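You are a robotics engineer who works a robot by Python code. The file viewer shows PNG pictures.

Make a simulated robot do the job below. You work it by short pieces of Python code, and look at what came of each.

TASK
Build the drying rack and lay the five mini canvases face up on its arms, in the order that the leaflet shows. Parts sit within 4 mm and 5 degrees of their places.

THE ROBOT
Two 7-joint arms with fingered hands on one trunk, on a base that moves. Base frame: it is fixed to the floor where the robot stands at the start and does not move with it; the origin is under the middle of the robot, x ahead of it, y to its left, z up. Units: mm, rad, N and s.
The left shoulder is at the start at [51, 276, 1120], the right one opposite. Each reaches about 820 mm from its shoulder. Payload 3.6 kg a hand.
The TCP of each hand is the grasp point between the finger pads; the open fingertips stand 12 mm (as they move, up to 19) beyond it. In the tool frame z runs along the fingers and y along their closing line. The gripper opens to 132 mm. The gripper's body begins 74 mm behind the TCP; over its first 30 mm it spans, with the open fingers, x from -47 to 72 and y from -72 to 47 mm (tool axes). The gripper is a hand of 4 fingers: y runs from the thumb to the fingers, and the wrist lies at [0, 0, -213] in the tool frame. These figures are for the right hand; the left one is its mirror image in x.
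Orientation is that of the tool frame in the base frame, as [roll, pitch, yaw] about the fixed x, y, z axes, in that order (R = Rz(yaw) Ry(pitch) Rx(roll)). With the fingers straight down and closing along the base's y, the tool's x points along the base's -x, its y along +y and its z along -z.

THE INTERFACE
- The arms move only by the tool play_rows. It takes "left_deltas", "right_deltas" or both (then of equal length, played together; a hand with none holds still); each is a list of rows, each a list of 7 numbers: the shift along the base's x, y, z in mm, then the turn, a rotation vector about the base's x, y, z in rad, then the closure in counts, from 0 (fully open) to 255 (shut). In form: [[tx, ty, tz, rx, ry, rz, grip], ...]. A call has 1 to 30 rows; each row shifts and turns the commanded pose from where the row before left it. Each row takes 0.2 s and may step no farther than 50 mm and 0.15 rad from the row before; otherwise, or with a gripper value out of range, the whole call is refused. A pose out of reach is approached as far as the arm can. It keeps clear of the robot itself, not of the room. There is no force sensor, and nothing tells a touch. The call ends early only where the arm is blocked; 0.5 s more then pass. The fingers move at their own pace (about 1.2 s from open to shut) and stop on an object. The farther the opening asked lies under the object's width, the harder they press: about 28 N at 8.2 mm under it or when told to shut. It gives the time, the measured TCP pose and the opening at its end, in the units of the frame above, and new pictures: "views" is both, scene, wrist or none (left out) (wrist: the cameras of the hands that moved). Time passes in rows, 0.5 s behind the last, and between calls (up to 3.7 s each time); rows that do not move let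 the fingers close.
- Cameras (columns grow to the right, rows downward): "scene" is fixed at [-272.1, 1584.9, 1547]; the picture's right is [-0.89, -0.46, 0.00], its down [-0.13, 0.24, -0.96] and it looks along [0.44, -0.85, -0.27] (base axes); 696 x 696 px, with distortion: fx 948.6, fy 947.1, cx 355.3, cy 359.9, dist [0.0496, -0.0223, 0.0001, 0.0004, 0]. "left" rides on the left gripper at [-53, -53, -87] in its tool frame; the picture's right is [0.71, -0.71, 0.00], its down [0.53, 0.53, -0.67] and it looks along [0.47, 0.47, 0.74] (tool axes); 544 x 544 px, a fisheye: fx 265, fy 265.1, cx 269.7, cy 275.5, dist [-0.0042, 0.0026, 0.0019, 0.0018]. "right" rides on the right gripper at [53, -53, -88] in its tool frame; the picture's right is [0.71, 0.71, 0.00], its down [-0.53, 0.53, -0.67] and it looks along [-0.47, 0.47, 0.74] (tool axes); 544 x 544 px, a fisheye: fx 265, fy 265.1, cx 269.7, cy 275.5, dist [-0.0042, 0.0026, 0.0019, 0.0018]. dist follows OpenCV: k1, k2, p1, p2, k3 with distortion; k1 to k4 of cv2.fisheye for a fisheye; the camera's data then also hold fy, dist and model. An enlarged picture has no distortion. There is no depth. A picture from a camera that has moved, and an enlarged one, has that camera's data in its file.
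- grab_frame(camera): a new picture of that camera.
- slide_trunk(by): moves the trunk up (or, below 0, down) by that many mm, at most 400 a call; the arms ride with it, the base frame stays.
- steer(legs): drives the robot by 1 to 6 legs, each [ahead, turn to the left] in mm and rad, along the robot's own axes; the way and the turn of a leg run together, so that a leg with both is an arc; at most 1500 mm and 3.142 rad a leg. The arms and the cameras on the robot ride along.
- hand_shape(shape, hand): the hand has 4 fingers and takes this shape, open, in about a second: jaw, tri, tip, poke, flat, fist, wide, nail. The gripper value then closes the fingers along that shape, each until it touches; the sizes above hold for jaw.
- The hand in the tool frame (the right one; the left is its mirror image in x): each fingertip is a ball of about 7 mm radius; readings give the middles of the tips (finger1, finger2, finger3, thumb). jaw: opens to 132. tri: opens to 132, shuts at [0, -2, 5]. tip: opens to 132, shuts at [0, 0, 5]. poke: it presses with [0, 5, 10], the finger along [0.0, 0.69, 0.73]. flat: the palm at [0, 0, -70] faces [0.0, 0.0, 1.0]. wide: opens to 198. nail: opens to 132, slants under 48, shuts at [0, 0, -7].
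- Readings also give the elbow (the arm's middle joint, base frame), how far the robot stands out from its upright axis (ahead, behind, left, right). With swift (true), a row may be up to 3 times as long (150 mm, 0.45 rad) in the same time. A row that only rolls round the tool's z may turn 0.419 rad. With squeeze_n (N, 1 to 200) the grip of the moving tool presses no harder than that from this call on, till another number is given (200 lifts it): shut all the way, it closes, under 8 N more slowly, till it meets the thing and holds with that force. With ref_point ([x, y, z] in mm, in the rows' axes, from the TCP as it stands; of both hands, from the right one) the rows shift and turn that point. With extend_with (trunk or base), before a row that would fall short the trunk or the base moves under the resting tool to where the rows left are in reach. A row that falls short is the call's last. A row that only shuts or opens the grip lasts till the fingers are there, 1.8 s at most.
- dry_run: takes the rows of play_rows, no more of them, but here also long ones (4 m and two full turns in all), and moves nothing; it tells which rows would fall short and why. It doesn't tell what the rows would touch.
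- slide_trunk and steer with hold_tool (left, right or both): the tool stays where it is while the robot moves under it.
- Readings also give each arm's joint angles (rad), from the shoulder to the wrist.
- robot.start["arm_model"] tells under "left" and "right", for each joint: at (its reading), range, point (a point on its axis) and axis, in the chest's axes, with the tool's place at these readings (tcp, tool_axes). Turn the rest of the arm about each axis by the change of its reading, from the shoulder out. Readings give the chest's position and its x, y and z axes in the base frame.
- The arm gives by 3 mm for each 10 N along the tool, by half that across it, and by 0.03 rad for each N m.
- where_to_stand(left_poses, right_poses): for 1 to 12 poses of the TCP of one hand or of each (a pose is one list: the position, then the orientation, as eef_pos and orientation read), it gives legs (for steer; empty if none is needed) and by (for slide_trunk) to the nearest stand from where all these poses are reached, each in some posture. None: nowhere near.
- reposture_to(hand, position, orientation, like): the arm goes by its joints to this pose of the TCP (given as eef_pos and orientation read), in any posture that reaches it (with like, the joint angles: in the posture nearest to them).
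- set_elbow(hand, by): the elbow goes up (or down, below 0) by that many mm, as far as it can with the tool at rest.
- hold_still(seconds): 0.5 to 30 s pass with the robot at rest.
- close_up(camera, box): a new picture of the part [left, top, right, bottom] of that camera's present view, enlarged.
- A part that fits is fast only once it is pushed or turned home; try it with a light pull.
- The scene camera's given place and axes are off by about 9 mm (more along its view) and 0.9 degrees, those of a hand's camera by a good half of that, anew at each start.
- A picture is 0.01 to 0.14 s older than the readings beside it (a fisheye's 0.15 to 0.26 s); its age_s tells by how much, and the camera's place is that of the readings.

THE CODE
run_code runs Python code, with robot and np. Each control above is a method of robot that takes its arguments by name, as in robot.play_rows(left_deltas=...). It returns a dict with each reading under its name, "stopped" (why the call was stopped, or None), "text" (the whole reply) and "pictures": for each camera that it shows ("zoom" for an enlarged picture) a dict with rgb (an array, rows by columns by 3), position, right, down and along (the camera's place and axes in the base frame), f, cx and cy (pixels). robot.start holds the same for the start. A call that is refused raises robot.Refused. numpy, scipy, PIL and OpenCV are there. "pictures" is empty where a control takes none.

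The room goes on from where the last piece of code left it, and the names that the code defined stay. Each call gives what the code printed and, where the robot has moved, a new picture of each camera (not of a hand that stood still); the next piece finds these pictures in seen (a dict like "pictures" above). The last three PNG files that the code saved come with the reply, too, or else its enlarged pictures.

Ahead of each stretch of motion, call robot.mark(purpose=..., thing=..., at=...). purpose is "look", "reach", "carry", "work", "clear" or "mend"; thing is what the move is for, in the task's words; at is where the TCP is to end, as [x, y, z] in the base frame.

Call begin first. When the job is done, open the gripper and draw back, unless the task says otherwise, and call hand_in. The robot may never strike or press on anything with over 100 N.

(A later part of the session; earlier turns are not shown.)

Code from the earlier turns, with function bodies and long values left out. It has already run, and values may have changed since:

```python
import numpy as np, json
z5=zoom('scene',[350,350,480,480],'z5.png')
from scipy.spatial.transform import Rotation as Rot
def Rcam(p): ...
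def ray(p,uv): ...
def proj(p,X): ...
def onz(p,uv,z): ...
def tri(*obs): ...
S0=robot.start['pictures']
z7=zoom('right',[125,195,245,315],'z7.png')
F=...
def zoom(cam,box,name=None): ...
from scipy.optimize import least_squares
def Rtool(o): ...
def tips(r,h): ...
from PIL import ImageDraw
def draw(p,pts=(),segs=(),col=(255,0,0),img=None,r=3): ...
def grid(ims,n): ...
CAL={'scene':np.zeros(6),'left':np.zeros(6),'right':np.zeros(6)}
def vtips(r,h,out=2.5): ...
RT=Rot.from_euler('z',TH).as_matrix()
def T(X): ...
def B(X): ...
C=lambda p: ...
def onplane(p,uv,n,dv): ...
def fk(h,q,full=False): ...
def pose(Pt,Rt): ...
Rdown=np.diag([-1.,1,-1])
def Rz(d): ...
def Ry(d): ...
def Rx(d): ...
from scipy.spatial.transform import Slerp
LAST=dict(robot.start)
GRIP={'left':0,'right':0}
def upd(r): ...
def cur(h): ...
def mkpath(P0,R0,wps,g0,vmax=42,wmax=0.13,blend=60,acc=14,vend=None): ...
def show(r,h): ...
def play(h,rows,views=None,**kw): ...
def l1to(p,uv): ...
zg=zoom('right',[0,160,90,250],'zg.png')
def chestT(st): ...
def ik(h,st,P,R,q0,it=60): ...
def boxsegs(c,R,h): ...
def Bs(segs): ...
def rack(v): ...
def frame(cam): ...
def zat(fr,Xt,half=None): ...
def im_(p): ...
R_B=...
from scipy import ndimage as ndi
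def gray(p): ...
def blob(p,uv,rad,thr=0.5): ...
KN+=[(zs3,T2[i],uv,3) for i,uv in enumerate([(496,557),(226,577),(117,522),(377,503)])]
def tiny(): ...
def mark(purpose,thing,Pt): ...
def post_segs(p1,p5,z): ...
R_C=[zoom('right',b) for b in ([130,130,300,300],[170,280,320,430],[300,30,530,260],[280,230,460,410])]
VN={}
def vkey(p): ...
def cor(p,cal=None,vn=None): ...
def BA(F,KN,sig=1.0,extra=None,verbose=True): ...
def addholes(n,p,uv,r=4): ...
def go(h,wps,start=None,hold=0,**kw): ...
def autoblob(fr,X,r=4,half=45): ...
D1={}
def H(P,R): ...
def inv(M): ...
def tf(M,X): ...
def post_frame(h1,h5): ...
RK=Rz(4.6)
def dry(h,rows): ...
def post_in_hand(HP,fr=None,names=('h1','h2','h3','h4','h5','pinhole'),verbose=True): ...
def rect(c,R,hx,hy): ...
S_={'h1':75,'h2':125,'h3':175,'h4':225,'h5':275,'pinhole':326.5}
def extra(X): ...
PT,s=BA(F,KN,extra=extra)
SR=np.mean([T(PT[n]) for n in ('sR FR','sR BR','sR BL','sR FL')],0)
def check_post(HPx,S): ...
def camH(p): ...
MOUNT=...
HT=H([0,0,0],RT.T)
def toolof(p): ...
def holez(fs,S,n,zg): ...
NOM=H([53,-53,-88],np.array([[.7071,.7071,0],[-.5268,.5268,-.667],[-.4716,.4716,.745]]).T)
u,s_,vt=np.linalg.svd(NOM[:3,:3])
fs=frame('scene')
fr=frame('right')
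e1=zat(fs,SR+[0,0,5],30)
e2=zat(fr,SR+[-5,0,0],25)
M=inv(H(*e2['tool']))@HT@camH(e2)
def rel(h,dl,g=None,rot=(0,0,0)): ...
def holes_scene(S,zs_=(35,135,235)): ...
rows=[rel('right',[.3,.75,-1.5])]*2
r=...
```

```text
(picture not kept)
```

```python
def coarse(h,wps,start=None):
    P,R=start or cur(h); rows=[]
    for w in wps:
        rows.append([*map(float,B(np.array(w[0])-P)),*map(float,RT@Rot.from_matrix(w[1]@R.T).as_rotvec()),int(GRIP[h])]); P,R=np.array(w[0],float),w[1]
    return rows
Wp2=post_frame(PT['post2 h1'],PT['post2 h5']); print(Wp2)
SL=SR+RK@[0,90,0]
def post2_cycle(sg,dz=0):
    Rp2=Rz(-135+np.degrees(np.arctan2(-Wp2[0,2],Wp2[1,2])))@Rdown
    G2=tf(Wp2,[-7,0,sg]); HPb=inv(H(G2,Rp2))@Wp2
    t=H(SL+[0,0,20],RK)@inv(HPb); sl=Slerp([0,1],Rot.from_matrix([Rp2,t[:3,:3]]))
    P0,R0=cur('right'); up=np.array([0,0,dz])
    w=[(P0+RK@[-55,0,5],R0),(np.array([690,-290,1130])+up,Ry(-40)@Rz(150)@Rdown),(np.array([760,-80,1010])+up,Rz(-150)@Rdown),(G2+[-10,0,60]+up,Rp2),(G2+up,Rp2),
       (G2+[-10,0,100]+up,Rp2),(np.array([770,-130,1160])+up,sl(.55).as_matrix()),(t[:3,3]+[0,30,30]+up,t[:3,:3]),(t[:3,3]+up,t[:3,:3]),(t[:3,3]+[0,0,-63]+up,t[:3,:3]),(t[:3,3]+RK@[-60,0,-60]+up,t[:3,:3])]
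    return w,G2,Rp2
for sg,dz in ((230,0),(275,0),(230,100),(275,50)):
    w,G2,Rp2=post2_cycle(sg,dz); print(sg,dz,G2,end=' '); dry('right',coarse('right',w))
tiny()
```

```text
[[   0.     -0.99   -0.13  838.15]
 [   0.     -0.13    0.99 -232.53]
 [  -1.     -0.      0.    844.52]
 [   0.      0.      0.      1.  ]]
230 0 [808.12  -4.5  851.52] 11 rows; right hand would fall short: row 8 (row 8: joint 5 at its end (1 is at the shoulder); short by 11.0 mm and 0.052 rad; another posture of the arm reaches the last pose; with extend_with the robot looks for a place from which the rows are in reach)
275 0 [802.25  40.12 851.52] 11 rows; right hand would fall short: row 9, 10, 11 (row 9: joint 5 at its end (1 is at the shoulder); short by 6.0 mm and 0.0 rad; another posture of the arm reaches the last pose; with extend_with the robot looks for a place from which the rows are in reach)
230 100 [808.12  -4.5  851.52] 11 rows; right hand would fall short: row 10 (row 10: joint 5 at its end (1 is at the shoulder); short by 15.0 mm and 0.0 rad; another posture of the arm reaches the last pose; with extend_with the robot looks for a place from which the rows are in reach)
275 50 [802.25  40.12 851.52] 11 rows; right hand would fall short: row 10 (row 10: joint 5 at its end (1 is at the shoulder); short by 20.0 mm and 0.0 rad; another posture of the arm reaches the last pose; with extend_with the robot looks for a place from which the rows are in reach)
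at 26 s; pictures: scene, a.png
```

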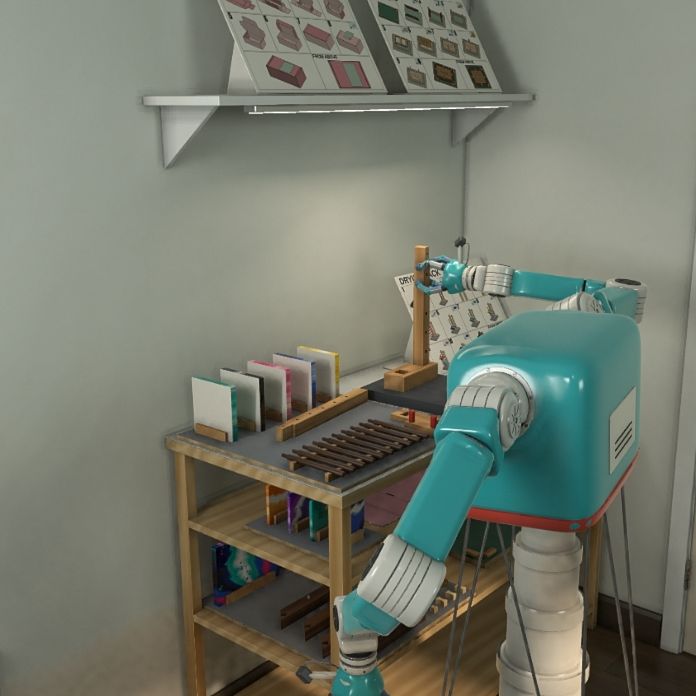

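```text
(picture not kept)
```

```python
def post2_cycle(sg,pitch,dz=0):
    Rp2=Rz(np.degrees(np.arctan2(-Wp2[0,2],Wp2[1,2])))@Rx(-pitch)@Rz(-135)@Rdown
    G2=tf(Wp2,[-1.5,0,sg])-5*Rp2[:,2]; HPb=inv(H(G2,Rp2))@Wp2
    t=H(SL+[0,0,20],RK)@inv(HPb); sl=Slerp([0,1],Rot.from_matrix([Rp2,t[:3,:3]]))
    P0,R0=cur('right'); up=np.array([0,0,dz])
    w=[(P0+RK@[-55,0,5],R0),(np.array([690,-290,1130])+up,Ry(-40)@Rz(150)@Rdown),(np.array([760,-80,1010])+up,Rz(-150)@Rdown),(G2+[-10,0,60]+up,Rp2),(G2+up,Rp2),
       (G2+[-10,0,100]+up,Rp2),(np.array([770,-130,1160])+up,sl(.55).as_matrix()),(t[:3,3]+[0,30,30]+up,t[:3,:3]),(t[:3,3]+up,t[:3,:3]),(t[:3,3]+[0,0,-66]+up,t[:3,:3]),(t[:3,3]+RK@[-60,0,-50]+up,t[:3,:3])]
    return w,G2,Rp2,t
for sg,pt in ((230,10),(230,15),(230,20),(205,15),(205,20),(250,15)):
    w,G2,Rp2,t=post2_cycle(sg,pt); print(sg,pt,G2,t[:3,2],end=' '); dry('right',coarse('right',w))
tiny()
```

```text
230 10 [808.01  -3.64 850.94] [ 0.98  0.08 -0.17] 11 rows; right hand would fall short: row 10 (row 10: joint 5 at its end (1 is at the shoulder); short by 33.0 mm and 0.0 rad; another posture of the arm reaches the last pose; with extend_with the robot looks for a place from which the rows are in reach)
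230 15 [807.95  -3.21 850.85] [ 0.96  0.08 -0.26] 11 rows; every row is in reach
230 20 [807.9   -2.8  850.72] [ 0.94  0.08 -0.34] 11 rows; every row is in reach
205 15 [811.22 -28.   850.85] [ 0.96  0.08 -0.26] 11 rows; right hand would fall short: row 10, 11 (row 10: joint 5 at its end (1 is at the shoulder); short by 15.0 mm and 0.0 rad; another posture of the arm reaches the last pose; with extend_with the robot looks for a place from which the rows are in reach)
205 20 [811.16 -27.59 850.72] [ 0.94  0.08 -0.34] 11 rows; every row is in reach
250 15 [805.34  16.61 850.85] [ 0.96  0.08 -0.26] 11 rows; every row is in reach
at 26 s; pictures: scene, a.png
```

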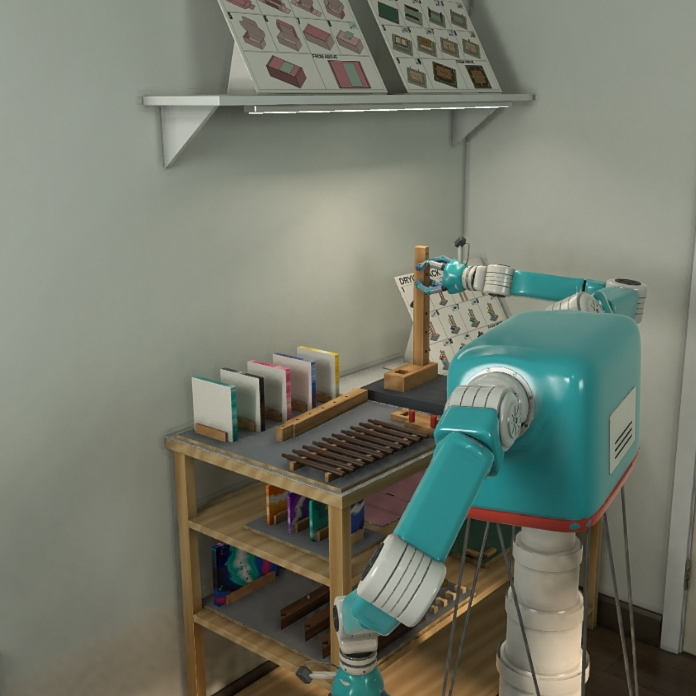

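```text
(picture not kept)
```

```python
def play(h,rows,views=None,**kw):
    for i in range(0,len(rows),30):
        a={h+'_deltas':rows[i:i+30]}; a.update(kw)
        if views and i+30>=len(rows): a['views']=views
        r=upd(robot.play_rows(**a)); GRIP[h]=rows[min(i+29,len(rows)-1)][6]
        odd=[l for l in r['text'].split('\n') if 'reach' in l or 'block' in l or 'short' in l]
        if r['stopped'] or odd: print('STOPPED',r['stopped'],odd); r['bad']=True; break
    show(r,h); return r
w,G2,Rp2,t=post2_cycle(230,18); G2=G2+[0,0,.7]
mark('work','first post into its socket',cur('right')[0]+[-1,0,-3])
r=play('right',[rel('right',[-1.2,0,-3]),rel('right',[0,0,0])])
mark('clear','first post',w[0][0])
r=play('right',[rel('right',[0,0,0],g=128)])
print(holes_scene(SR))
P0,R0=cur('right')
wps=[(P0+RK@[-65,0,8],R0,128),w[1]+(128,),w[2]+(135,),(G2+[0,0,55],Rp2,144)]
rows,tj=mkpath(P0,R0,wps,128,blend=[18,60,60],acc=12)
if dry('right',rows):
    mark('reach','second post',G2)
    r=play('right',rows)
print(holes_scene(SR)); tiny()
```

```text
right t 27.3 stopped None P [ 785.89 -416.08 1125.8 ] z [ 1.    0.06 -0.02] w 43.7 q [ 2.67  2.29 -2.54  2.01 -2.85  0.43  0.45] elb [ 306. -530. 1100.]
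right t 28.5 stopped None P [ 785.26 -415.1  1124.3 ] z [ 1.    0.06 -0.03] w 67.2 q [ 2.66  2.29 -2.54  2.01 -2.84  0.43  0.45] elb [ 304. -528. 1103.]
[[0.08, 35.07], [0.08, 135.11], [-0.18, 235.1]]
25 rows; every row is in reach
right t 33.9 stopped None P [809.74  -2.01 908.1 ] z [ 0.04 -0.3  -0.95] w 56.5 q [ 1.78  0.31 -1.78  0.53 -1.31  1.63 -1.74] elb [ 572. -113. 1131.]
[[0.05, 35.06], None, [-0.76, 236.81]]
at 34 s; pictures: scene, right, a.png
```

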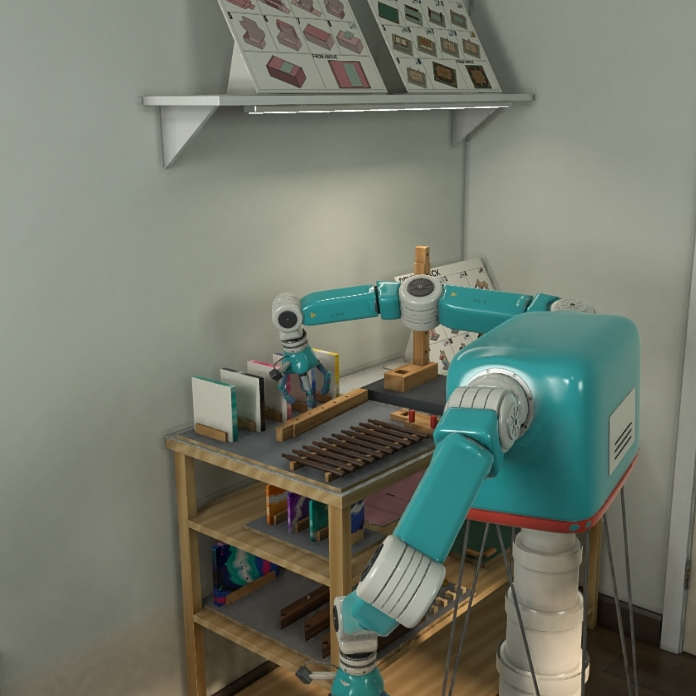

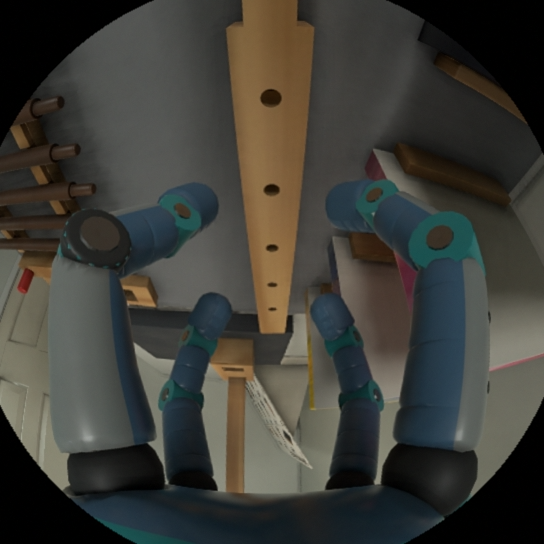

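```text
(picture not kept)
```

```python
NOM[:3,3]=[53.4,-53.4,-87.5]
TOOL={}
def reg(p,tool): TOOL[vkey(p)]=H(*tool)
reg(S0['right'],(T(robot.start['right_eef_pos']),RT.T@Rtool(robot.start['right_orientation'])))
reg(zg,(T([310.8,-323.5,1154.6]),RT.T@Rtool([3.142,-0.002,3.141])))
reg(R_C[0],(np.array([723.75,-125.24,907.5]),toolof(R_C[0])[:3,:3]))
for p in (R_B[0],D1['h1'][0],F['blk FR top'][-1][0]): reg(p,p['tool'])
def fused(p):
    """base-frame nominal camera pose: mean of the picture's data and of the hand's reading"""
    M=camH(p); t=TOOL.get(vkey(p)) if p['cam']=='right' else None
    if t is None: return M
    M2=inv(HT)@t@NOM
    if np.linalg.norm(M2[:3,3]-M[:3,3])>6: return M
    dr=Rot.from_matrix(M[:3,:3].T@M2[:3,:3]).as_rotvec()
    return H((M[:3,3]+M2[:3,3])/2,M[:3,:3]@Rot.from_rotvec(dr/2).as_matrix())
def cor(p,cal=None,vn=None):
    c=(cal or CAL)[p['cam']].copy()
    v=(VN if vn is None else vn).get(vkey(p))
    if v is not None: c=c+v
    if 'M' not in p: p['M']=fused(p)
    M=p['M']; q={k:p[k] for k in p if k not in('g',)}
    q['position']=M[:3,3]+M[:3,:3]@c[:3]
    q['right'],q['down'],q['along']=(M[:3,:3]@Rot.from_rotvec(c[3:]).as_matrix()).T
    return q
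def frame(cam):
    r=robot.grab_frame(camera=cam); p=r['pictures'][cam]; p['cam']=cam
    if cam=='right': reg(p,cur(cam))
    return p
def hand(p):
    """best tool pose (table frame) for a right-camera picture"""
    q=cor(p); c=CAL['right']
    return HT@camH(q)@inv(H(c[:3],Rot.from_rotvec(c[3:]).as_matrix()))@inv(NOM)
import inspect
def BA(F,KN,sig=1.0,extra=None,verbose=True):
    names=list(F); cams=['scene','left','right']
    X0=np.array([tri(*[(cor(p),uv) for p,uv in F[n]])[0] for n in names])
    pri={'scene':np.array([9,9,15,.016,.016,.016]),'left':np.array([5,5,10,.009,.009,.009]),'right':np.array([5,5,10,.009,.009,.009])}
    allp={}
    for i,n in enumerate(names):
        for p,uv in F[n]: e=allp.setdefault(id(p),[p,[],[],[]]); e[1].append(i); e[2].append(uv); e[3].append(sig*(0.5 if n.startswith(('post','h_')) else 1.5))
    K0=np.array([P for p,P,uv,s in KN])
    for j,(p,P,uv,s) in enumerate(KN):
        e=allp.setdefault(id(p),[p,[],[],[]]); e[1].append(len(names)+j); e[2].append(uv); e[3].append(s*1.5)
    vk=sorted({vkey(e[0]) for e in allp.values() if e[0]['cam']!='scene'})
    pv=np.array([.7,.7,.7,.0012,.0012,.0012]); nv=6*len(vk)
    def res(x):
        cal={c:x[6*i:6*i+6] for i,c in enumerate(cams)}; vn={k:x[18+6*i:24+6*i] for i,k in enumerate(vk)}
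        X=np.r_[x[18+nv:].reshape(-1,3),K0]; r=[cal[c]/pri[c] for c in cams]+[v/pv for v in vn.values()]
        for p,idx,uv,sg in allp.values():
            r.append(((proj(cor(p,cal,vn),X[idx])-np.array(uv,float))/np.array(sg)[:,None]).ravel())
        if extra: r.append(extra(dict(zip(names,X))))
        return np.concatenate(r)
    x=np.r_[np.concatenate([CAL[c] for c in cams]),np.zeros(nv),X0.ravel()]
    s=least_squares(res,x,loss='soft_l1',x_scale='jac',f_scale=2,max_nfev=15)
    sd=np.sqrt(np.diag(np.linalg.pinv(s.jac.T@s.jac)))
    for i,c in enumerate(cams):
        CAL[c]=s.x[6*i:6*i+6]
        if verbose: print(c,CAL[c][:3],np.degrees(CAL[c][3:]),'sd',sd[6*i:6*i+3],np.degrees(sd[6*i+3:6*i+6]))
    for i,k in enumerate(vk):
        VN[k]=s.x[18+6*i:24+6*i]
        if verbose: print(np.array(k[1:]),VN[k][:3],VN[k][3:]*1000)
    print('cost',s.cost,len(s.fun))
    return dict(zip(names,s.x[18+nv:].reshape(-1,3))),s
fr=frame('right')
for n in ('h1','h2','h3','h4','h5'):
    X=PT['post2 '+n]; p,b=autoblob(fr,X); print(n,T(onz(cor(p),b,X[2]))-T(X)); F['post2 '+n].append((p,b))
KN=[k for k in KN if not(k[0]['cam']=='right' and k[3]>=12)]
VN.clear()
PT,s=BA(F,KN,extra=extra)
for n in ('post2 h1','post2 h5','sR FR','sR BR','sR BL','sR FL','arm0 tip','arm9 tip','pegA top'): print(n,T(PT[n]))
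tiny()
```

```text
h1 [1.54 7.09 0.  ]
h2 [1.02 7.4  0.  ]
h3 [0.66 6.61 0.  ]
h4 [0.46 5.37 0.  ]
h5 [0.19 3.62 0.  ]
scene [-1.39 -9.22 -8.26] [ 0.42 -0.48  0.34] sd [3.25 2.11 2.08] [0.06 0.09 0.05]
left [1.5  2.46 1.55] [-0.16 -0.08  0.18] sd [1.69 1.72 1.76] [0.37 0.36 0.28]
right [-1.02 -2.41 16.62] [-0.4  -0.2  -0.16] sd [0.52 0.49 0.59] [0.05 0.08 0.08]
[ 472.3  -45.9 1127.9] [0.03 0.06 0.01] [-0.07 -0.02  0.03]
[ 256.7 -377.7 1241.2] [ 0.56 -0.08 -0.22] [-0.11  0.63 -0.69]
[ 257.  -377.4 1241.5] [ 0.48 -0.06 -0.03] [ 0.41  0.48 -0.78]
[ 427.  -377.  1241.8] [-0.11  0.01  0.64] [ 0.16 -0.12 -0.26]
[ 593.6 -570.7 1262.1] [-0.02 -0.14  0.  ] [-0.07  0.43 -0.75]
[ 659.7 -354.4  995.5] [ 0.38 -1.36  0.63] [ 2.37 -0.45  0.8 ]
[ 701.5 -326.6  940.6] [-0.25  0.26 -0.38] [-0.72 -0.09 -0.31]
[798.1 -81.5 967.8] [-0.41  2.    1.77] [-1.53 -3.93  2.86]
cost 73.38073765845633 382
post2 h1 [ 829.   -157.93  858.99]
post2 h5 [802.26  40.31 859.02]
sR FR [ 782.14 -434.14  889.97]
sR BR [ 814.33 -432.18  889.87]
sR BL [ 811.29 -399.74  890.16]
sR FL [ 779.64 -402.47  890.16]
arm0 tip [696.74 196.28 846.71]
arm9 tip [697.57 -83.11 846.32]
pegA top [ 609.29 -130.89  876.36]
at 34 s; pictures: a.png
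```

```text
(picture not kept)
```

```python
fs=frame('scene')
for n in ('h1','h5','pinhole'):
    X=PT['post2 '+n]; p,b=autoblob(fs,X,half=58); print(n,None if b is None else T(onz(cor(p),b,X[2]))-T(X))
e=zat(fs,cur('right')[0]+[0,0,10],45)
print(hand(fr)[:3,3],cur('right')[0],toolof(fr)[:3,3])
Hh=hand(fr)
draw(cor(e),np.r_[vtips(LAST,'right',out=0),B(tf(Hh,LAST['right_fingertips']))][:4],r=5).save('a.png')
```

```text
h1 None
h5 None
pinhole None
[809.11  -5.4  908.92] [809.74  -2.01 908.1 ] [809.52  -4.08 909.06]
at 34 s; pictures: a.png
```

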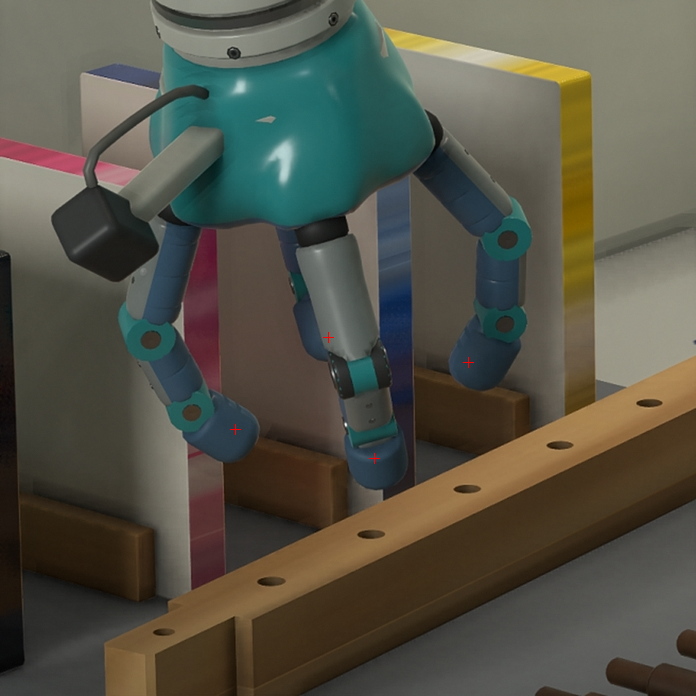

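```python
dv=[]
for n,uv in zip(('pinhole','h5','h4','h3','h2','h1'),[(163,632),(271,581),(371,534),(467,489),(560,445),(649,403)]):
    dv.append(proj(cor(e),PT['post2 '+n])[0]-uv)
print(np.array(dv).round(1).tolist())
if np.abs(dv).max()<4:
    Wp2=post_frame(PT['post2 h1'],PT['post2 h5'])
    G2=tf(Wp2,[-2.6,0,230])-5*Rp2[:,2]; print(G2)
    mark('reach','second post',G2)
    r=go('right',[(G2,Rp2,144)],vmax=22,acc=10,vend=6,tail=[255])
    print(LAST['right_fingertips'])
tiny()
```

```text
[[-0.6, -0.5], [0.2, -1.1], [-2.0, 0.1], [-2.3, 0.1], [-2.3, -0.3], [-1.4, -1.3]]
[808.08  -2.79 851.35]
right t 36.5 stopped None P [806.44  -5.1  849.9 ] z [ 0.04 -0.3  -0.95] w 41.0 q [ 1.7   0.29 -1.8   0.56 -1.33  1.53 -1.71] elb [ 575. -116. 1104.]
[[27.2, -0.2, 5.1], [0.5, 26.5, 4.5], [-25.6, 0.4, 4.0], [0.0, -25.4, 4.6]]
at 36 s; pictures: scene, right, a.png
```

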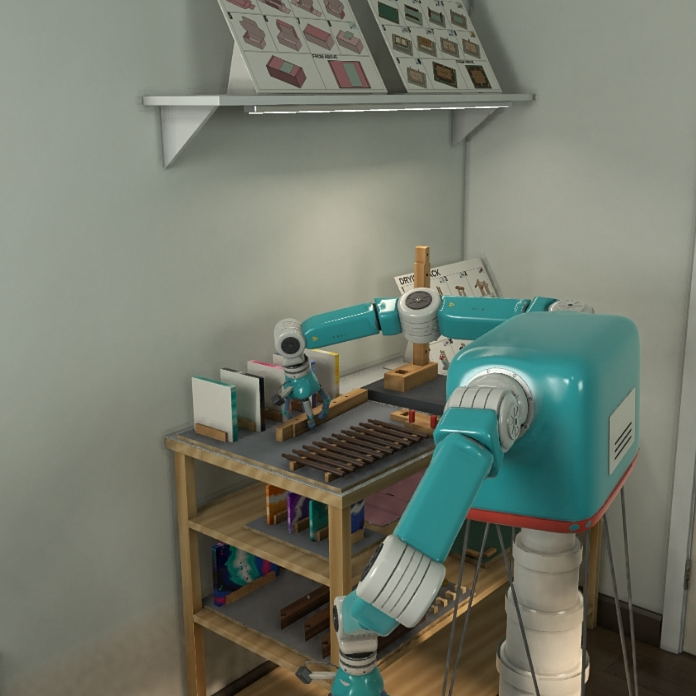

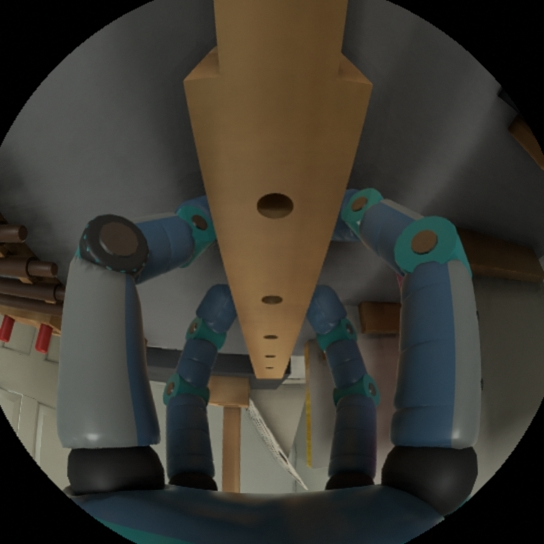

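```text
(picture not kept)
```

```python
def autoblob(fr,X,r=4,half=45,search=None):
    p=zat(fr,T(X),half); q=cor(p); d=np.linalg.norm(q['position']-X)
    uv=proj(q,X)[0]; rad=p['f']*r/d*1.15
    if p['cam']!='scene':
        c=np.dot(X-q['position'],q['along'])/d; rad/=c*c
    g0=gray(p)[...,0]; g=ndi.gaussian_filter(g0,max(rad/4,1))/ndi.gaussian_filter(g0,rad*.9)
    R=int(search*rad/r if search else rad*1.0+4); u,v=int(uv[0]),int(uv[1])
    w=g[max(v-R,0):v+R,max(u-R,0):u+R]; iy,ix=np.unravel_index(w.argmin(),w.shape)
    c=(max(u-R,0)+ix,max(v-R,0)+iy)
    for k in (1.3,1.0,.8):
        b=blob(p,c,rad*k,thr=.5)
        if b is not None: break
    return p,b
def post_in_hand(HP,fr=None,names=('h1','h2','h3','h4','h5'),verbose=True):
    fr=fr or frame('right'); Ht=hand(fr); S=S_; obs=[]
    for n in names:
        X=B(tf(Ht@HP,[-15,0,S[n]]))
        try: p,b=autoblob(fr,X,r=4.1 if n!='pinhole' else 3.1,half=45 if n!='h5' else 60)
        except Exception as e: b=None
        if b is not None: obs.append((n,p,b))
    def M(x): 
        D=H([0,0,230],np.eye(3))
        return HP@D@H(x[:3],Rot.from_rotvec([x[3],x[4],0]).as_matrix())@inv(D)
    def res(x): return np.concatenate([proj(cor(p),B(tf(Ht@M(x),[-15,0,S[n]])))[0]-b for n,p,b in obs]+[x[:3]/3])
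    s=least_squares(res,np.zeros(5),loss='soft_l1',x_scale=[1,1,1,.005,.005])
    if verbose: print(len(obs),'holes; change',s.x[:3],np.degrees(s.x[3:]),'res',s.fun[:-3].round(1))
    return M(s.x),s.x,len(obs)
fr=frame('right')
HQ=inv(hand(fr))@Wp2
HQ,x,n=post_in_hand(HQ,fr)
SR=np.mean([T(PT[n]) for n in ('sR FR','sR BR','sR BL','sR FL')],0); SL=SR+RK@[0,90,0]; print(SR,SL)
tgt=H(SL+[0,0,16],RK)@inv(HQ)
P0,R0=cur('right'); sl=Slerp([0,1],Rot.from_matrix([R0,tgt[:3,:3]]))
wps=[(P0+[-8,0,95],R0,255),([765,-110,1140],sl(.6).as_matrix()),(tgt[:3,3]+[-3,25,38],sl(.98).as_matrix()),(tgt[:3,3],tgt[:3,:3])]
rows,tj=mkpath(P0,R0,wps,255,blend=[40,90,25],vmax=38,wmax=.12,acc=10,vend=8)
for p,R in tj: print(p.round(),tf(H(p,R)@HQ,[0,0,0]).round(),tf(H(p,R)@HQ,[0,0,345]).round())
dry('right',rows+[rel('right',[0,0,-30])]*2); tiny()
```

```text
4 holes; change [ 1.42  1.43 -1.37] [0.27 0.02] res [-0.1 -0.2  0.3  0.3 -0.2 -0.   0.  -0. ]
[ 796.85 -417.13  890.04] [ 789.63 -327.42  890.04]
[806.  -5. 857.] [ 835. -234.  849.] [791. 108. 849.]
[804.  -5. 874.] [ 834. -234.  866.] [790. 108. 866.]
[802.  -5. 900.] [ 831. -234.  893.] [787. 108. 893.]
[799.  -7. 934.] [ 826. -236.  924.] [786. 106. 928.]
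[796. -13. 959.] [ 813. -243.  939.] [788. 101. 958.]
[793. -23. 978.] [ 796. -251.  941.] [792.  91. 985.]
[790. -33. 996.] [ 779. -257.  942.] [ 796.   80. 1012.]
[ 787.  -42. 1014.] [ 765. -261.  943.] [ 800.   68. 1039.]
[ 783.  -52. 1033.] [ 751. -263.  943.] [ 803.   55. 1066.]
[ 780.  -62. 1051.] [ 740. -263.  944.] [ 804.   41. 1094.]
[ 777.  -72. 1069.] [ 730. -261.  945.] [ 805.   25. 1121.]
[ 774.  -82. 1087.] [ 722. -257.  946.] [ 805.    9. 1149.]
[ 771.  -92. 1105.] [ 716. -253.  948.] [ 805.   -8. 1175.]
[ 769. -106. 1121.] [ 714. -250.  949.] [ 804.  -30. 1199.]
[ 768. -124. 1134.] [ 714. -251.  948.] [ 803.  -56. 1219.]
[ 768. -145. 1144.] [ 718. -254.  946.] [ 802.  -87. 1236.]
[ 770. -171. 1151.] [ 724. -262.  943.] [ 801. -122. 1249.]
[ 772. -199. 1156.] [ 734. -271.  940.] [ 800. -160. 1260.]
[ 774. -228. 1161.] [ 745. -281.  938.] [ 798. -199. 1269.]
[ 776. -257. 1167.] [ 758. -291.  939.] [ 795. -237. 1277.]
[ 778. -285. 1172.] [ 772. -301.  941.] [ 792. -275. 1285.]
[ 780. -305. 1168.] [ 782. -311.  936.] [ 790. -301. 1281.]
[ 781. -318. 1153.] [ 786. -319.  922.] [ 789. -316. 1267.]
[ 782. -325. 1142.] [ 789. -325.  911.] [ 790. -324. 1256.]
[ 782. -328. 1137.] [ 790. -327.  906.] [ 790. -327. 1251.]
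27 rows; every row is in reach
at 36 s; pictures: scene, a.png
```

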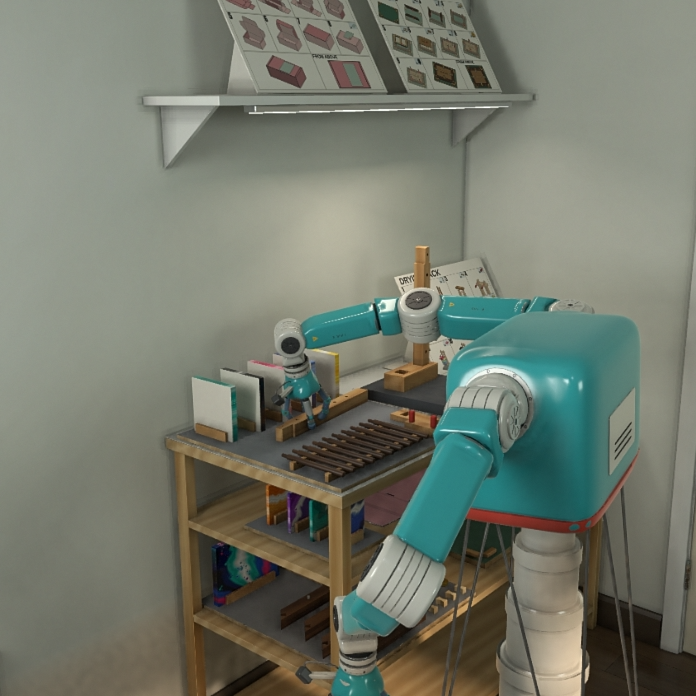

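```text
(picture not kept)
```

```python
def edge_obs(p,A,Bp,n=12,sr=8,pol=0,t0=.1,t1=.9,minc=1.5):
    """edge points near the projection of table-frame segment A-Bp. pol=+1: brighter on the right of A->B (picture), -1 darker"""
    q=cor(p); g=gray(p); t=np.linspace(t0,t1,n)[:,None]; P=np.array(A)*(1-t)+np.array(Bp)*t
    uv=proj(q,B(P)); uv2=proj(q,B(P+(np.array(Bp)-A)*.01)); out=[]
    s=np.arange(-sr,sr+.01,.5)
    for a,b in zip(uv,uv2):
        d=(b-a)/np.linalg.norm(b-a); nn=np.array([-d[1],d[0]])
        pts=a[None,None]+s[:,None,None]*nn+np.arange(-3,4)[None,:,None]*d
        if pts.min()<1 or pts[...,0].max()>g.shape[1]-2 or pts[...,1].max()>g.shape[0]-2: continue
        pr=np.stack([ndi.map_coordinates(g[...,c],[pts[...,1],pts[...,0]],order=1).mean(1) for c in range(3)],1)
        gr=np.gradient(pr,.5,axis=0); m=np.linalg.norm(gr,axis=1) if pol==0 else pol*gr.sum(1)/1.7
        i=int(np.argmax(m[1:-1]))+1
        if m[i]<minc or m[i]<m[i-1] or m[i]<m[i+1]: continue
        o=.5*(m[i-1]-m[i+1])/(m[i-1]-2*m[i]+m[i+1]-1e-9)
        out.append(a+(s[i]+o*.5)*nn)
    return np.array(out).reshape(-1,2)
def line_res(p,A,Bp,pts,q=None):
    q=q or cor(p); a,b=proj(q,B(np.array([A,Bp]))); d=(b-a)/np.linalg.norm(b-a)
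    return (pts-a)@np.array([-d[1],d[0]])
def edgefit(model,x0,prior,srs=(10,5,3),extra=None,verbose=True):
    """model(x)-> list of (picture,A,B,dict(options)); pictures must be pinhole zooms"""
    x=np.array(x0,float); prior=np.array(prior,float)
    for sr in srs:
        obs=[edge_obs(p,A,Bp,sr=sr*o.get('k',1),**{k:v for k,v in o.items() if k!='k'}) for p,A,Bp,o in model(x)]
        qs={id(m[0]):cor(m[0]) for m in model(x)}
        def res(y):
            r=[line_res(p,A,Bp,pts,qs[id(p)]) for (p,A,Bp,o),pts in zip(model(y),obs) if len(pts)]
            r.append((y-x0)/prior)
            if extra: r.append(extra(y))
            return np.concatenate(r)
        s=least_squares(res,x,loss='cauchy',f_scale=1.5,x_scale=prior); x=s.x
    if verbose: print('edges',[(len(pts),round(float(np.median(line_res(p,A,Bp,pts))),1)) if len(pts) else 0 for (p,A,Bp,o),pts in zip(model(x),obs)])
    return x,obs
def drawfit(model,x,obs,name='a.png',n=2):
    ims={}
    for (p,A,Bp,o),pts in zip(model(x),obs):
        im=ims.setdefault(id(p),im_(p)); d=ImageDraw.Draw(im)
        for u,v in pts: d.ellipse([u-1,v-1,u+1,v+1],fill=(0,255,0))
        draw(cor(p),B(np.array([A,Bp])),img=im,r=4)
    if name: grid(list(ims.values()),min(n,len(ims))).save(name)
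    return list(ims.values())
mark('carry','second post',tgt[:3,3]-[0,0,56])
r=play('right',rows)
fr=frame('right'); fs=frame('scene')
HQ2,x,n=post_in_hand(HQ,fr)
Wp=hand(fr)@HQ2; print('foot-socket',RK.T@(Wp[:3,3]-SL),'tilt',Rot.from_matrix(RK.T@Wp[:3,:3]).as_rotvec()*57.3)
e1=zat(fs,SL+[0,0,8],35); e2=zat(fr,SL+[-5,0,0],32)
pts=Bs(rect(SL,RK,16,16)+rect(tf(Wp,[0,0,2.5]),Wp[:3,:3],14.8,14.8))
grid([draw(cor(e1),[a for a,b in pts]),draw(cor(e2),[a for a,b in pts])],2).save('a.png')
```

```text
right t 42.0 stopped None P [ 781.73 -326.84 1138.3 ] z [ 0.95  0.07 -0.31] w 41.0 q [ 1.93  1.97 -1.72  2.13 -2.31  0.71  0.38] elb [ 344. -511. 1194.]
5 holes; change [-0.81 -0.27 -0.83] [ 0.21 -0.21] res [-0.1  0.2 -0.1 -0.  -0.3 -0.4  0.7  0.3 -0.3 -0.1]
foot-socket [-1.35  1.29 15.9 ] tilt [ 0.32  0.18 -0.32]
at 42 s; pictures: scene, right, a.png
```

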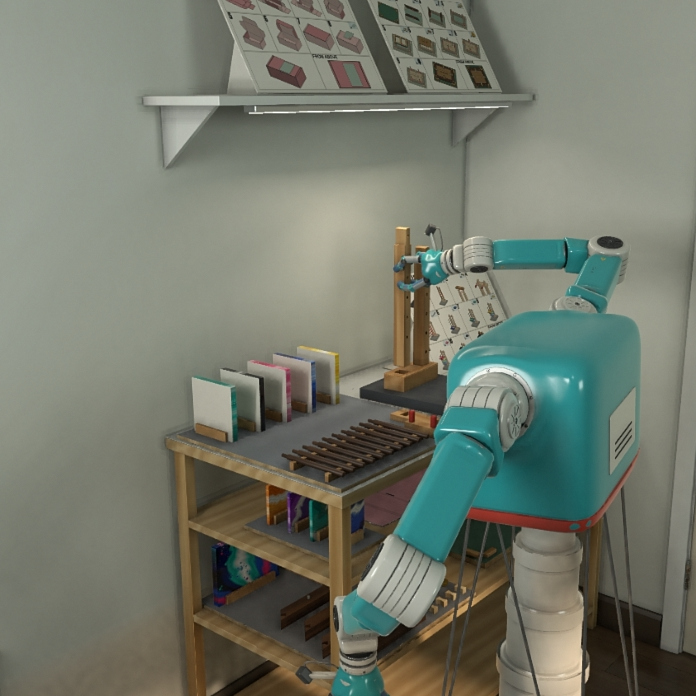

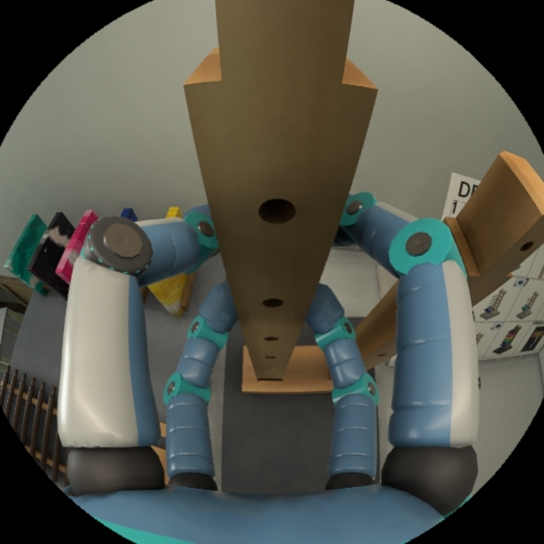

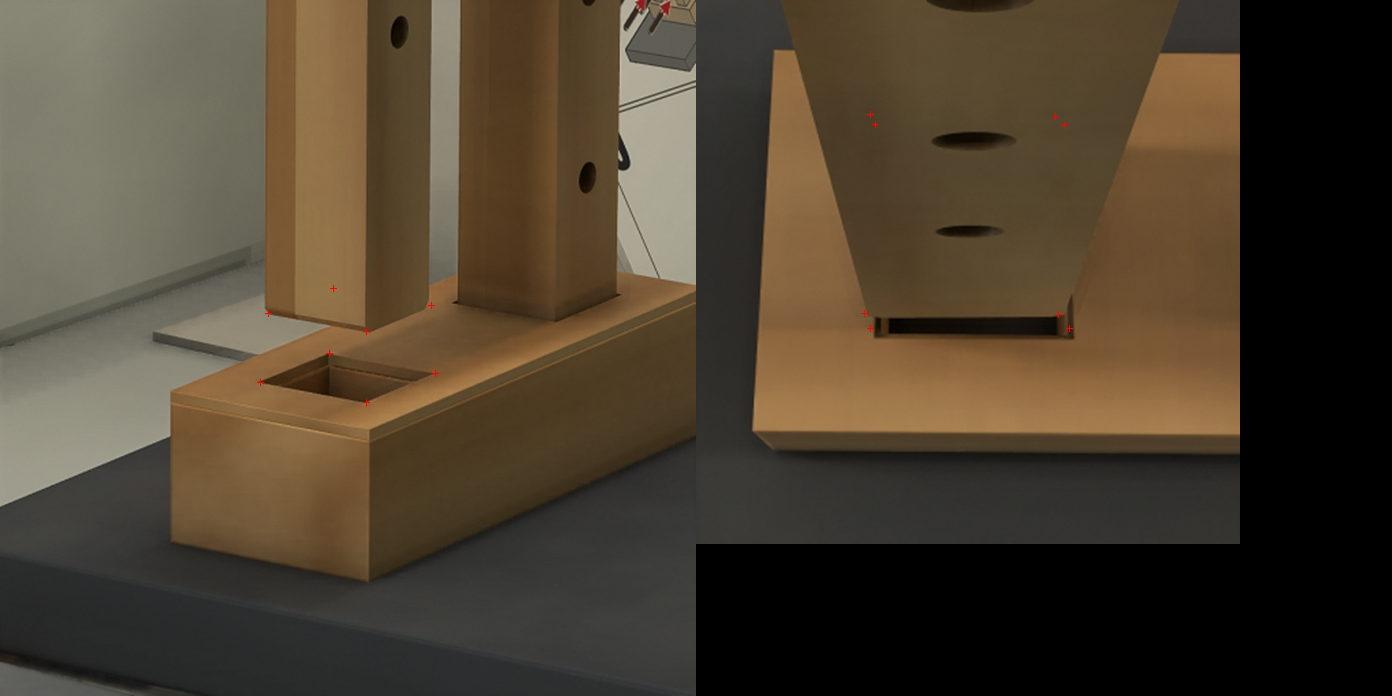

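```python
P0,R0=cur('right')
d=RK@[0.4,-1.5,0]
mark('work','second post into its socket',P0+d+[0,0,-58])
ra,_=mkpath(P0,R0,[(P0+d+[0,0,-10],R0),(P0+d+[0,0,-58],R0)],255,vmax=8,acc=3,vend=3,blend=2)
if dry('right',ra):
    r=play('right',ra)
    print(holes_scene(SL),holes_scene(SR))
    fs=frame('scene'); e1=zat(fs,SL+[0,-30,20],40); im_(e1).save('a.png')
```

```text
10 rows; every row is in reach
right t 44.5 stopped None P [ 782.17 -327.46 1080.6 ] z [ 0.95  0.07 -0.31] w 41.2 q [ 1.8   1.96 -1.79  2.18 -2.63  0.65  0.66] elb [ 350. -514. 1191.]
[[0.78, 35.4], [0.05, 135.37], None] [[0.04, 35.05], [-0.01, 135.19], [0.53, 237.03]]
at 44 s; pictures: scene, right, a.png
```

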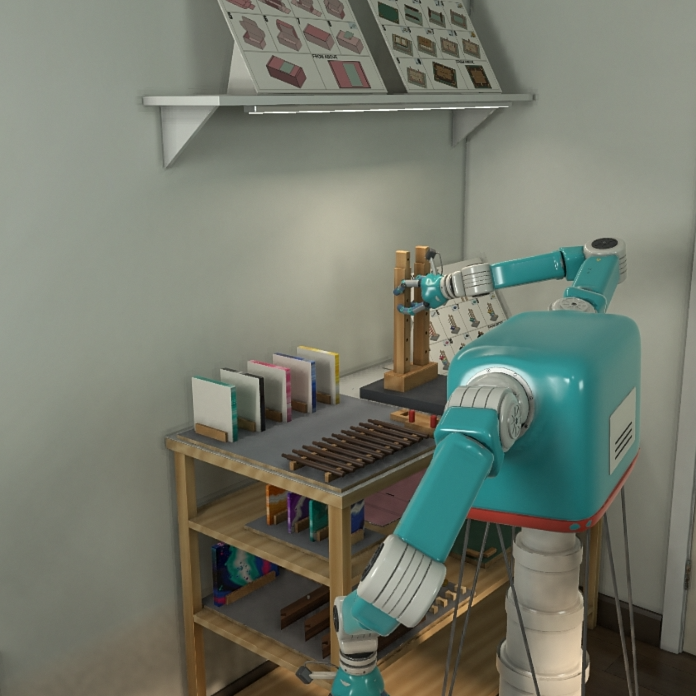

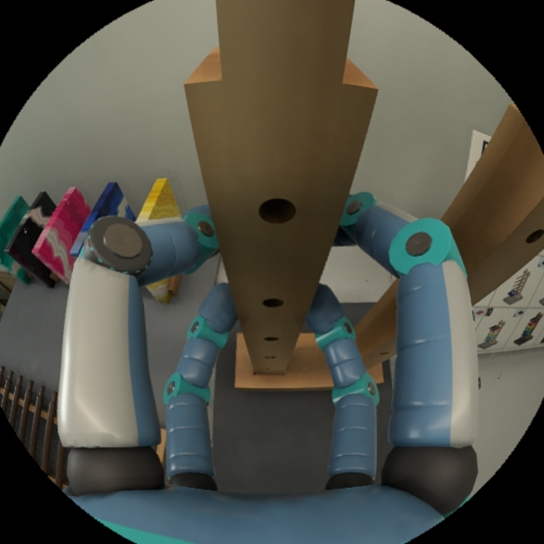

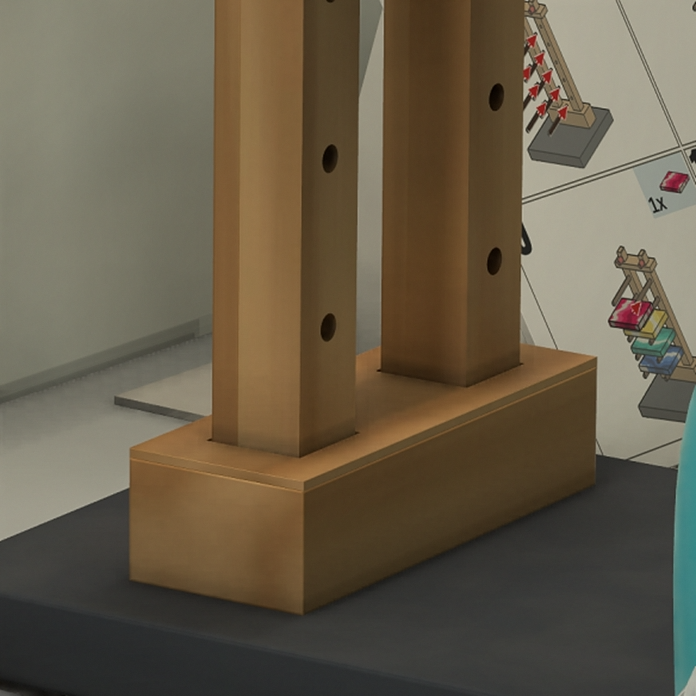

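```python
ZT=829.2
a=R_B[0]
print('holder base',[T(onz(cor(a),uv,ZT)).round(1) for uv in [(326,350),(484,247)]])
hz=T(tri((cor(z5),(291,385)),(cor(a),(355,408)))[0]); print(hz)
print('holder top z5',[T(onz(cor(z5),uv,849.5)).round(1) for uv in [(291,385),(454,425),(487,411)]])
print('holder top RB',[T(onz(cor(a),uv,849.5)).round(1) for uv in [(322,368),(487,262),(514,311)]])
print('holder h',T(onplane(cor(z5),(454,474),RT[:,1],T(onz(cor(z5),(454,425),849.5))[1])))
def capmodel_for(pics):
    def m(x):
        cx,cy,cz,yaw,L,W,mx,ml,mw=x; R=Rz(yaw); c=np.array([cx,cy,cz]); out=[]
        for p in pics:
            for A,Bp in rect(c,R,L/2,W/2): out.append((p,A,Bp,dict(n=10)))
            for s_ in(-1,1):
                for A,Bp in rect(c+R@[s_*mx,0,0],R,ml/2,mw/2): out.append((p,A,Bp,dict(n=6,t0=.2,t1=.8)))
        return out
    return m
m=capmodel_for([R_B[0],R_C[2],z7])
x,obs=edgefit(m,[619,-183.5,843,-2.9,150,50,45,19,31],[5,5,3,3,3,3,3,3,3],srs=(5,3,2)); print(x)
CAP=x; drawfit(m,x,obs,n=3);
```

```text
holder base [array([ 621.8, -141.2,  829.2]), array([ 538.1, -142. ,  829.2])]
[ 620.32 -118.12  850.4 ]
holder top z5 [array([ 622.2, -120.3,  849.5]), array([ 539.6, -123. ,  849.5]), array([ 539.1, -145.7,  849.5])]
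holder top RB [array([ 622.2, -141.8,  849.5]), array([ 538.1, -142.5,  849.5]), array([ 537.9, -118.6,  849.5])]
holder h [ 539.19 -123.04  828.12]
edges [(10, 0.3), (10, 0.1), (10, -0.1), (10, 0.2), (6, 0.3), (6, 0.0), (6, -0.2), (6, 0.2), (6, 0.4), (6, 0.2), (6, -0.1), (6, 0.0), (8, -0.9), (10, -0.4), (10, 0.6), (10, 0.1), (5, -1.2), (6, -0.1), (6, 0.8), (6, -0.2), (6, -0.5), (6, -0.3), (6, 0.4), (6, 0.2), (10, 0.7), (10, 0.5), (10, -0.5), (10, -0.2), (6, 0.7), (6, 0.3), (6, -0.6), (6, -0.1), (6, 0.5), (6, 0.3), (6, -0.5), (6, -0.3)]
[ 619.78 -182.51  843.42   -2.98  149.84   49.87   44.95   19.09   31.01]
at 44 s; pictures: a.png
```

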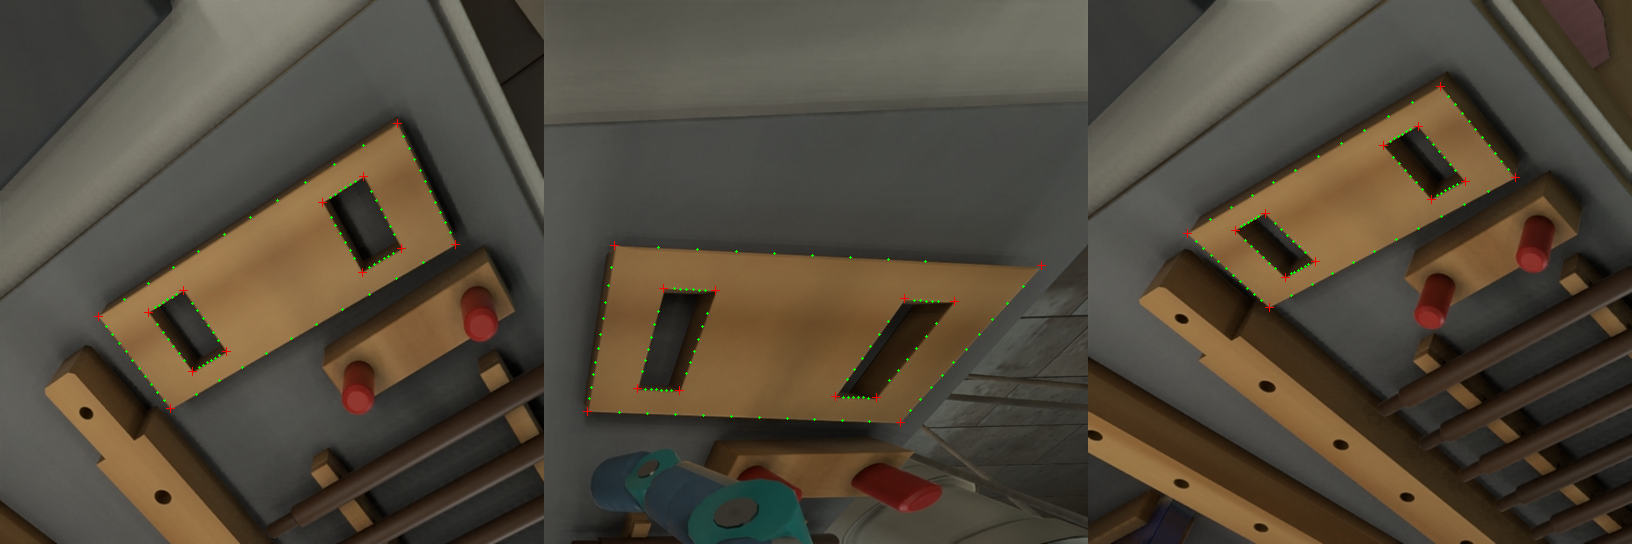

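```python
mark('clear','second post',cur('right')[0]+RK@[-65,0,15])
r=play('right',[rel('right',[0,0,1],g=128)])
P0,R0=cur('right')
Rc=Rz(180+CAP[3])@Rdown
GC=np.array([CAP[0],CAP[1],0])+Rz(CAP[3])@[15,0,0]+[0,0,ZT+9.5+5]; print(GC)
sl=Slerp([0,1],Rot.from_matrix([R0,Rc]))
wps=[(P0+RK@[-70,0,15],R0,128),([655,-230,1030],sl(.7).as_matrix(),60),(GC+[0,0,95],Rc,0)]
rows,tj=mkpath(P0,R0,wps,128,blend=[18,60],acc=12)
if dry('right',rows):
    mark('reach','cap (top bar) of the rack',GC)
    r=play('right',rows)
    r=upd(robot.hand_shape(shape='tip',hand='right')); show(r,'right'); GRIP['right']=0
    print(LAST['right_fingertips'])
print(holes_scene(SL),holes_scene(SR)); tiny()
```

```text
right t 45.6 stopped None P [ 783.31 -329.36 1081.2 ] z [ 0.95  0.07 -0.31] w 67.4 q [ 1.81  1.96 -1.79  2.18 -2.63  0.65  0.65] elb [ 348. -513. 1191.]
[ 634.76 -183.29  843.7 ]
16 rows; every row is in reach
right t 49.2 stopped None P [ 634.57 -181.03  937.8 ] z [-0.  0. -1.] w 132.1 q [ 1.84  1.43 -1.71  2.05 -1.28  1.33 -0.39] elb [ 487. -425. 1212.]
right t 50.1 stopped None P [ 633.78 -181.62  937.8 ] z [-0.    0.01 -1.  ] w 132.2 q [ 1.84  1.43 -1.71  2.05 -1.28  1.33 -0.39] elb [ 485. -429. 1211.]
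[[96.0, 0.9, -9.3], [-0.2, 73.2, 5.0], [-94.9, -0.2, -7.4], [0.5, -72.6, 6.4]]
[None, None, None] [None, None, None]
at 50 s; pictures: scene, right, a.png
```

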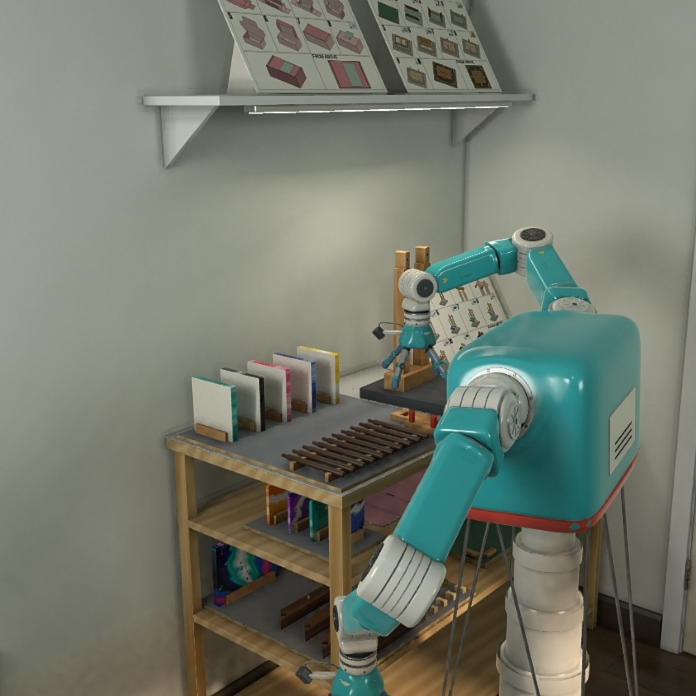

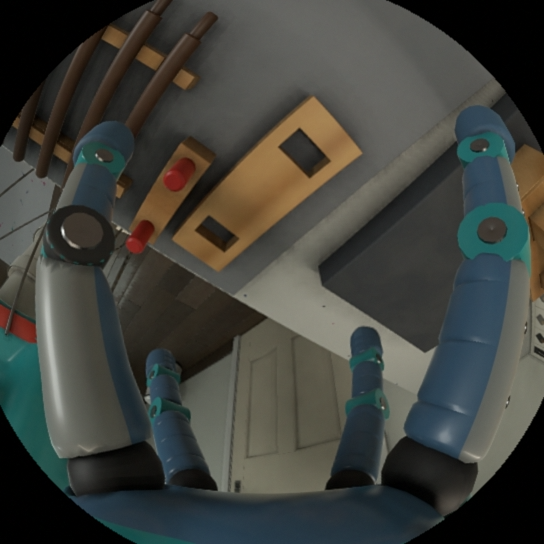

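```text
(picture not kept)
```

```python
fr=frame('right')
pc1=zoom('right',[165,85,370,290]); pg1=zoom('right',[115,135,235,255]); pd1=zoom('right',[100,0,240,140])
def capm(pics):
    mm=capmodel_for(pics); return lambda x: mm([*x,150,50,45,19,31])
m=capm([pc1]); x,obs=edgefit(m,CAP[:4],[5,5,3,3],srs=(12,5,2)); print(x-CAP[:4])
ims=drawfit(m,x,obs,name=None)
Hh=hand(fr); print(Hh[:3,3]-cur('right')[0])
Wc=H(x[:3],Rz(x[3]))
GC=tf(Wc,[15,0,0.3]); Rc=Rz(180+x[3])@Rdown
if np.abs(x[:3]-CAP[:3]).max()<4:
    rows,tj=mkpath(Hh[:3,3],Hh[:3,:3],[(GC+[0,0,45],Rc,143),(GC,Rc,143)],0,vmax=22,acc=8,vend=5,blend=10)
    mark('reach','cap (top bar) of the rack',GC)
    r=play('right',rows+[rel('right',[0,0,0],g=255)])
    print(LAST['right_fingertips'])
fs=frame('scene'); e=zat(fs,GC+[0,0,20],45)
grid(ims+[im_(e)],2).save('a.png')
```

```text
edges [(10, -0.2), (10, -0.1), (10, -0.1), (10, 0.2), (6, 0.1), (6, 0.2), (6, 0.0), (6, 0.0), (6, 0.0), (6, 0.3), (6, 0.0), (6, 0.1)]
[-3.03 -0.69 -0.76 -0.02]
[ 0.32 -0.97  1.04]
right t 53.9 stopped None P [ 631.73 -183.    844.  ] z [-0.01  0.01 -1.  ] w 46.0 q [ 1.64  1.35 -1.79  2.06 -1.48  1.13 -0.32] elb [ 510. -418. 1176.]
[[76.6, -0.2, 2.9], [-0.2, 28.2, 3.8], [-90.3, -0.3, -3.3], [-0.6, -29.2, 4.1]]
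at 54 s; pictures: scene, right, a.png
```

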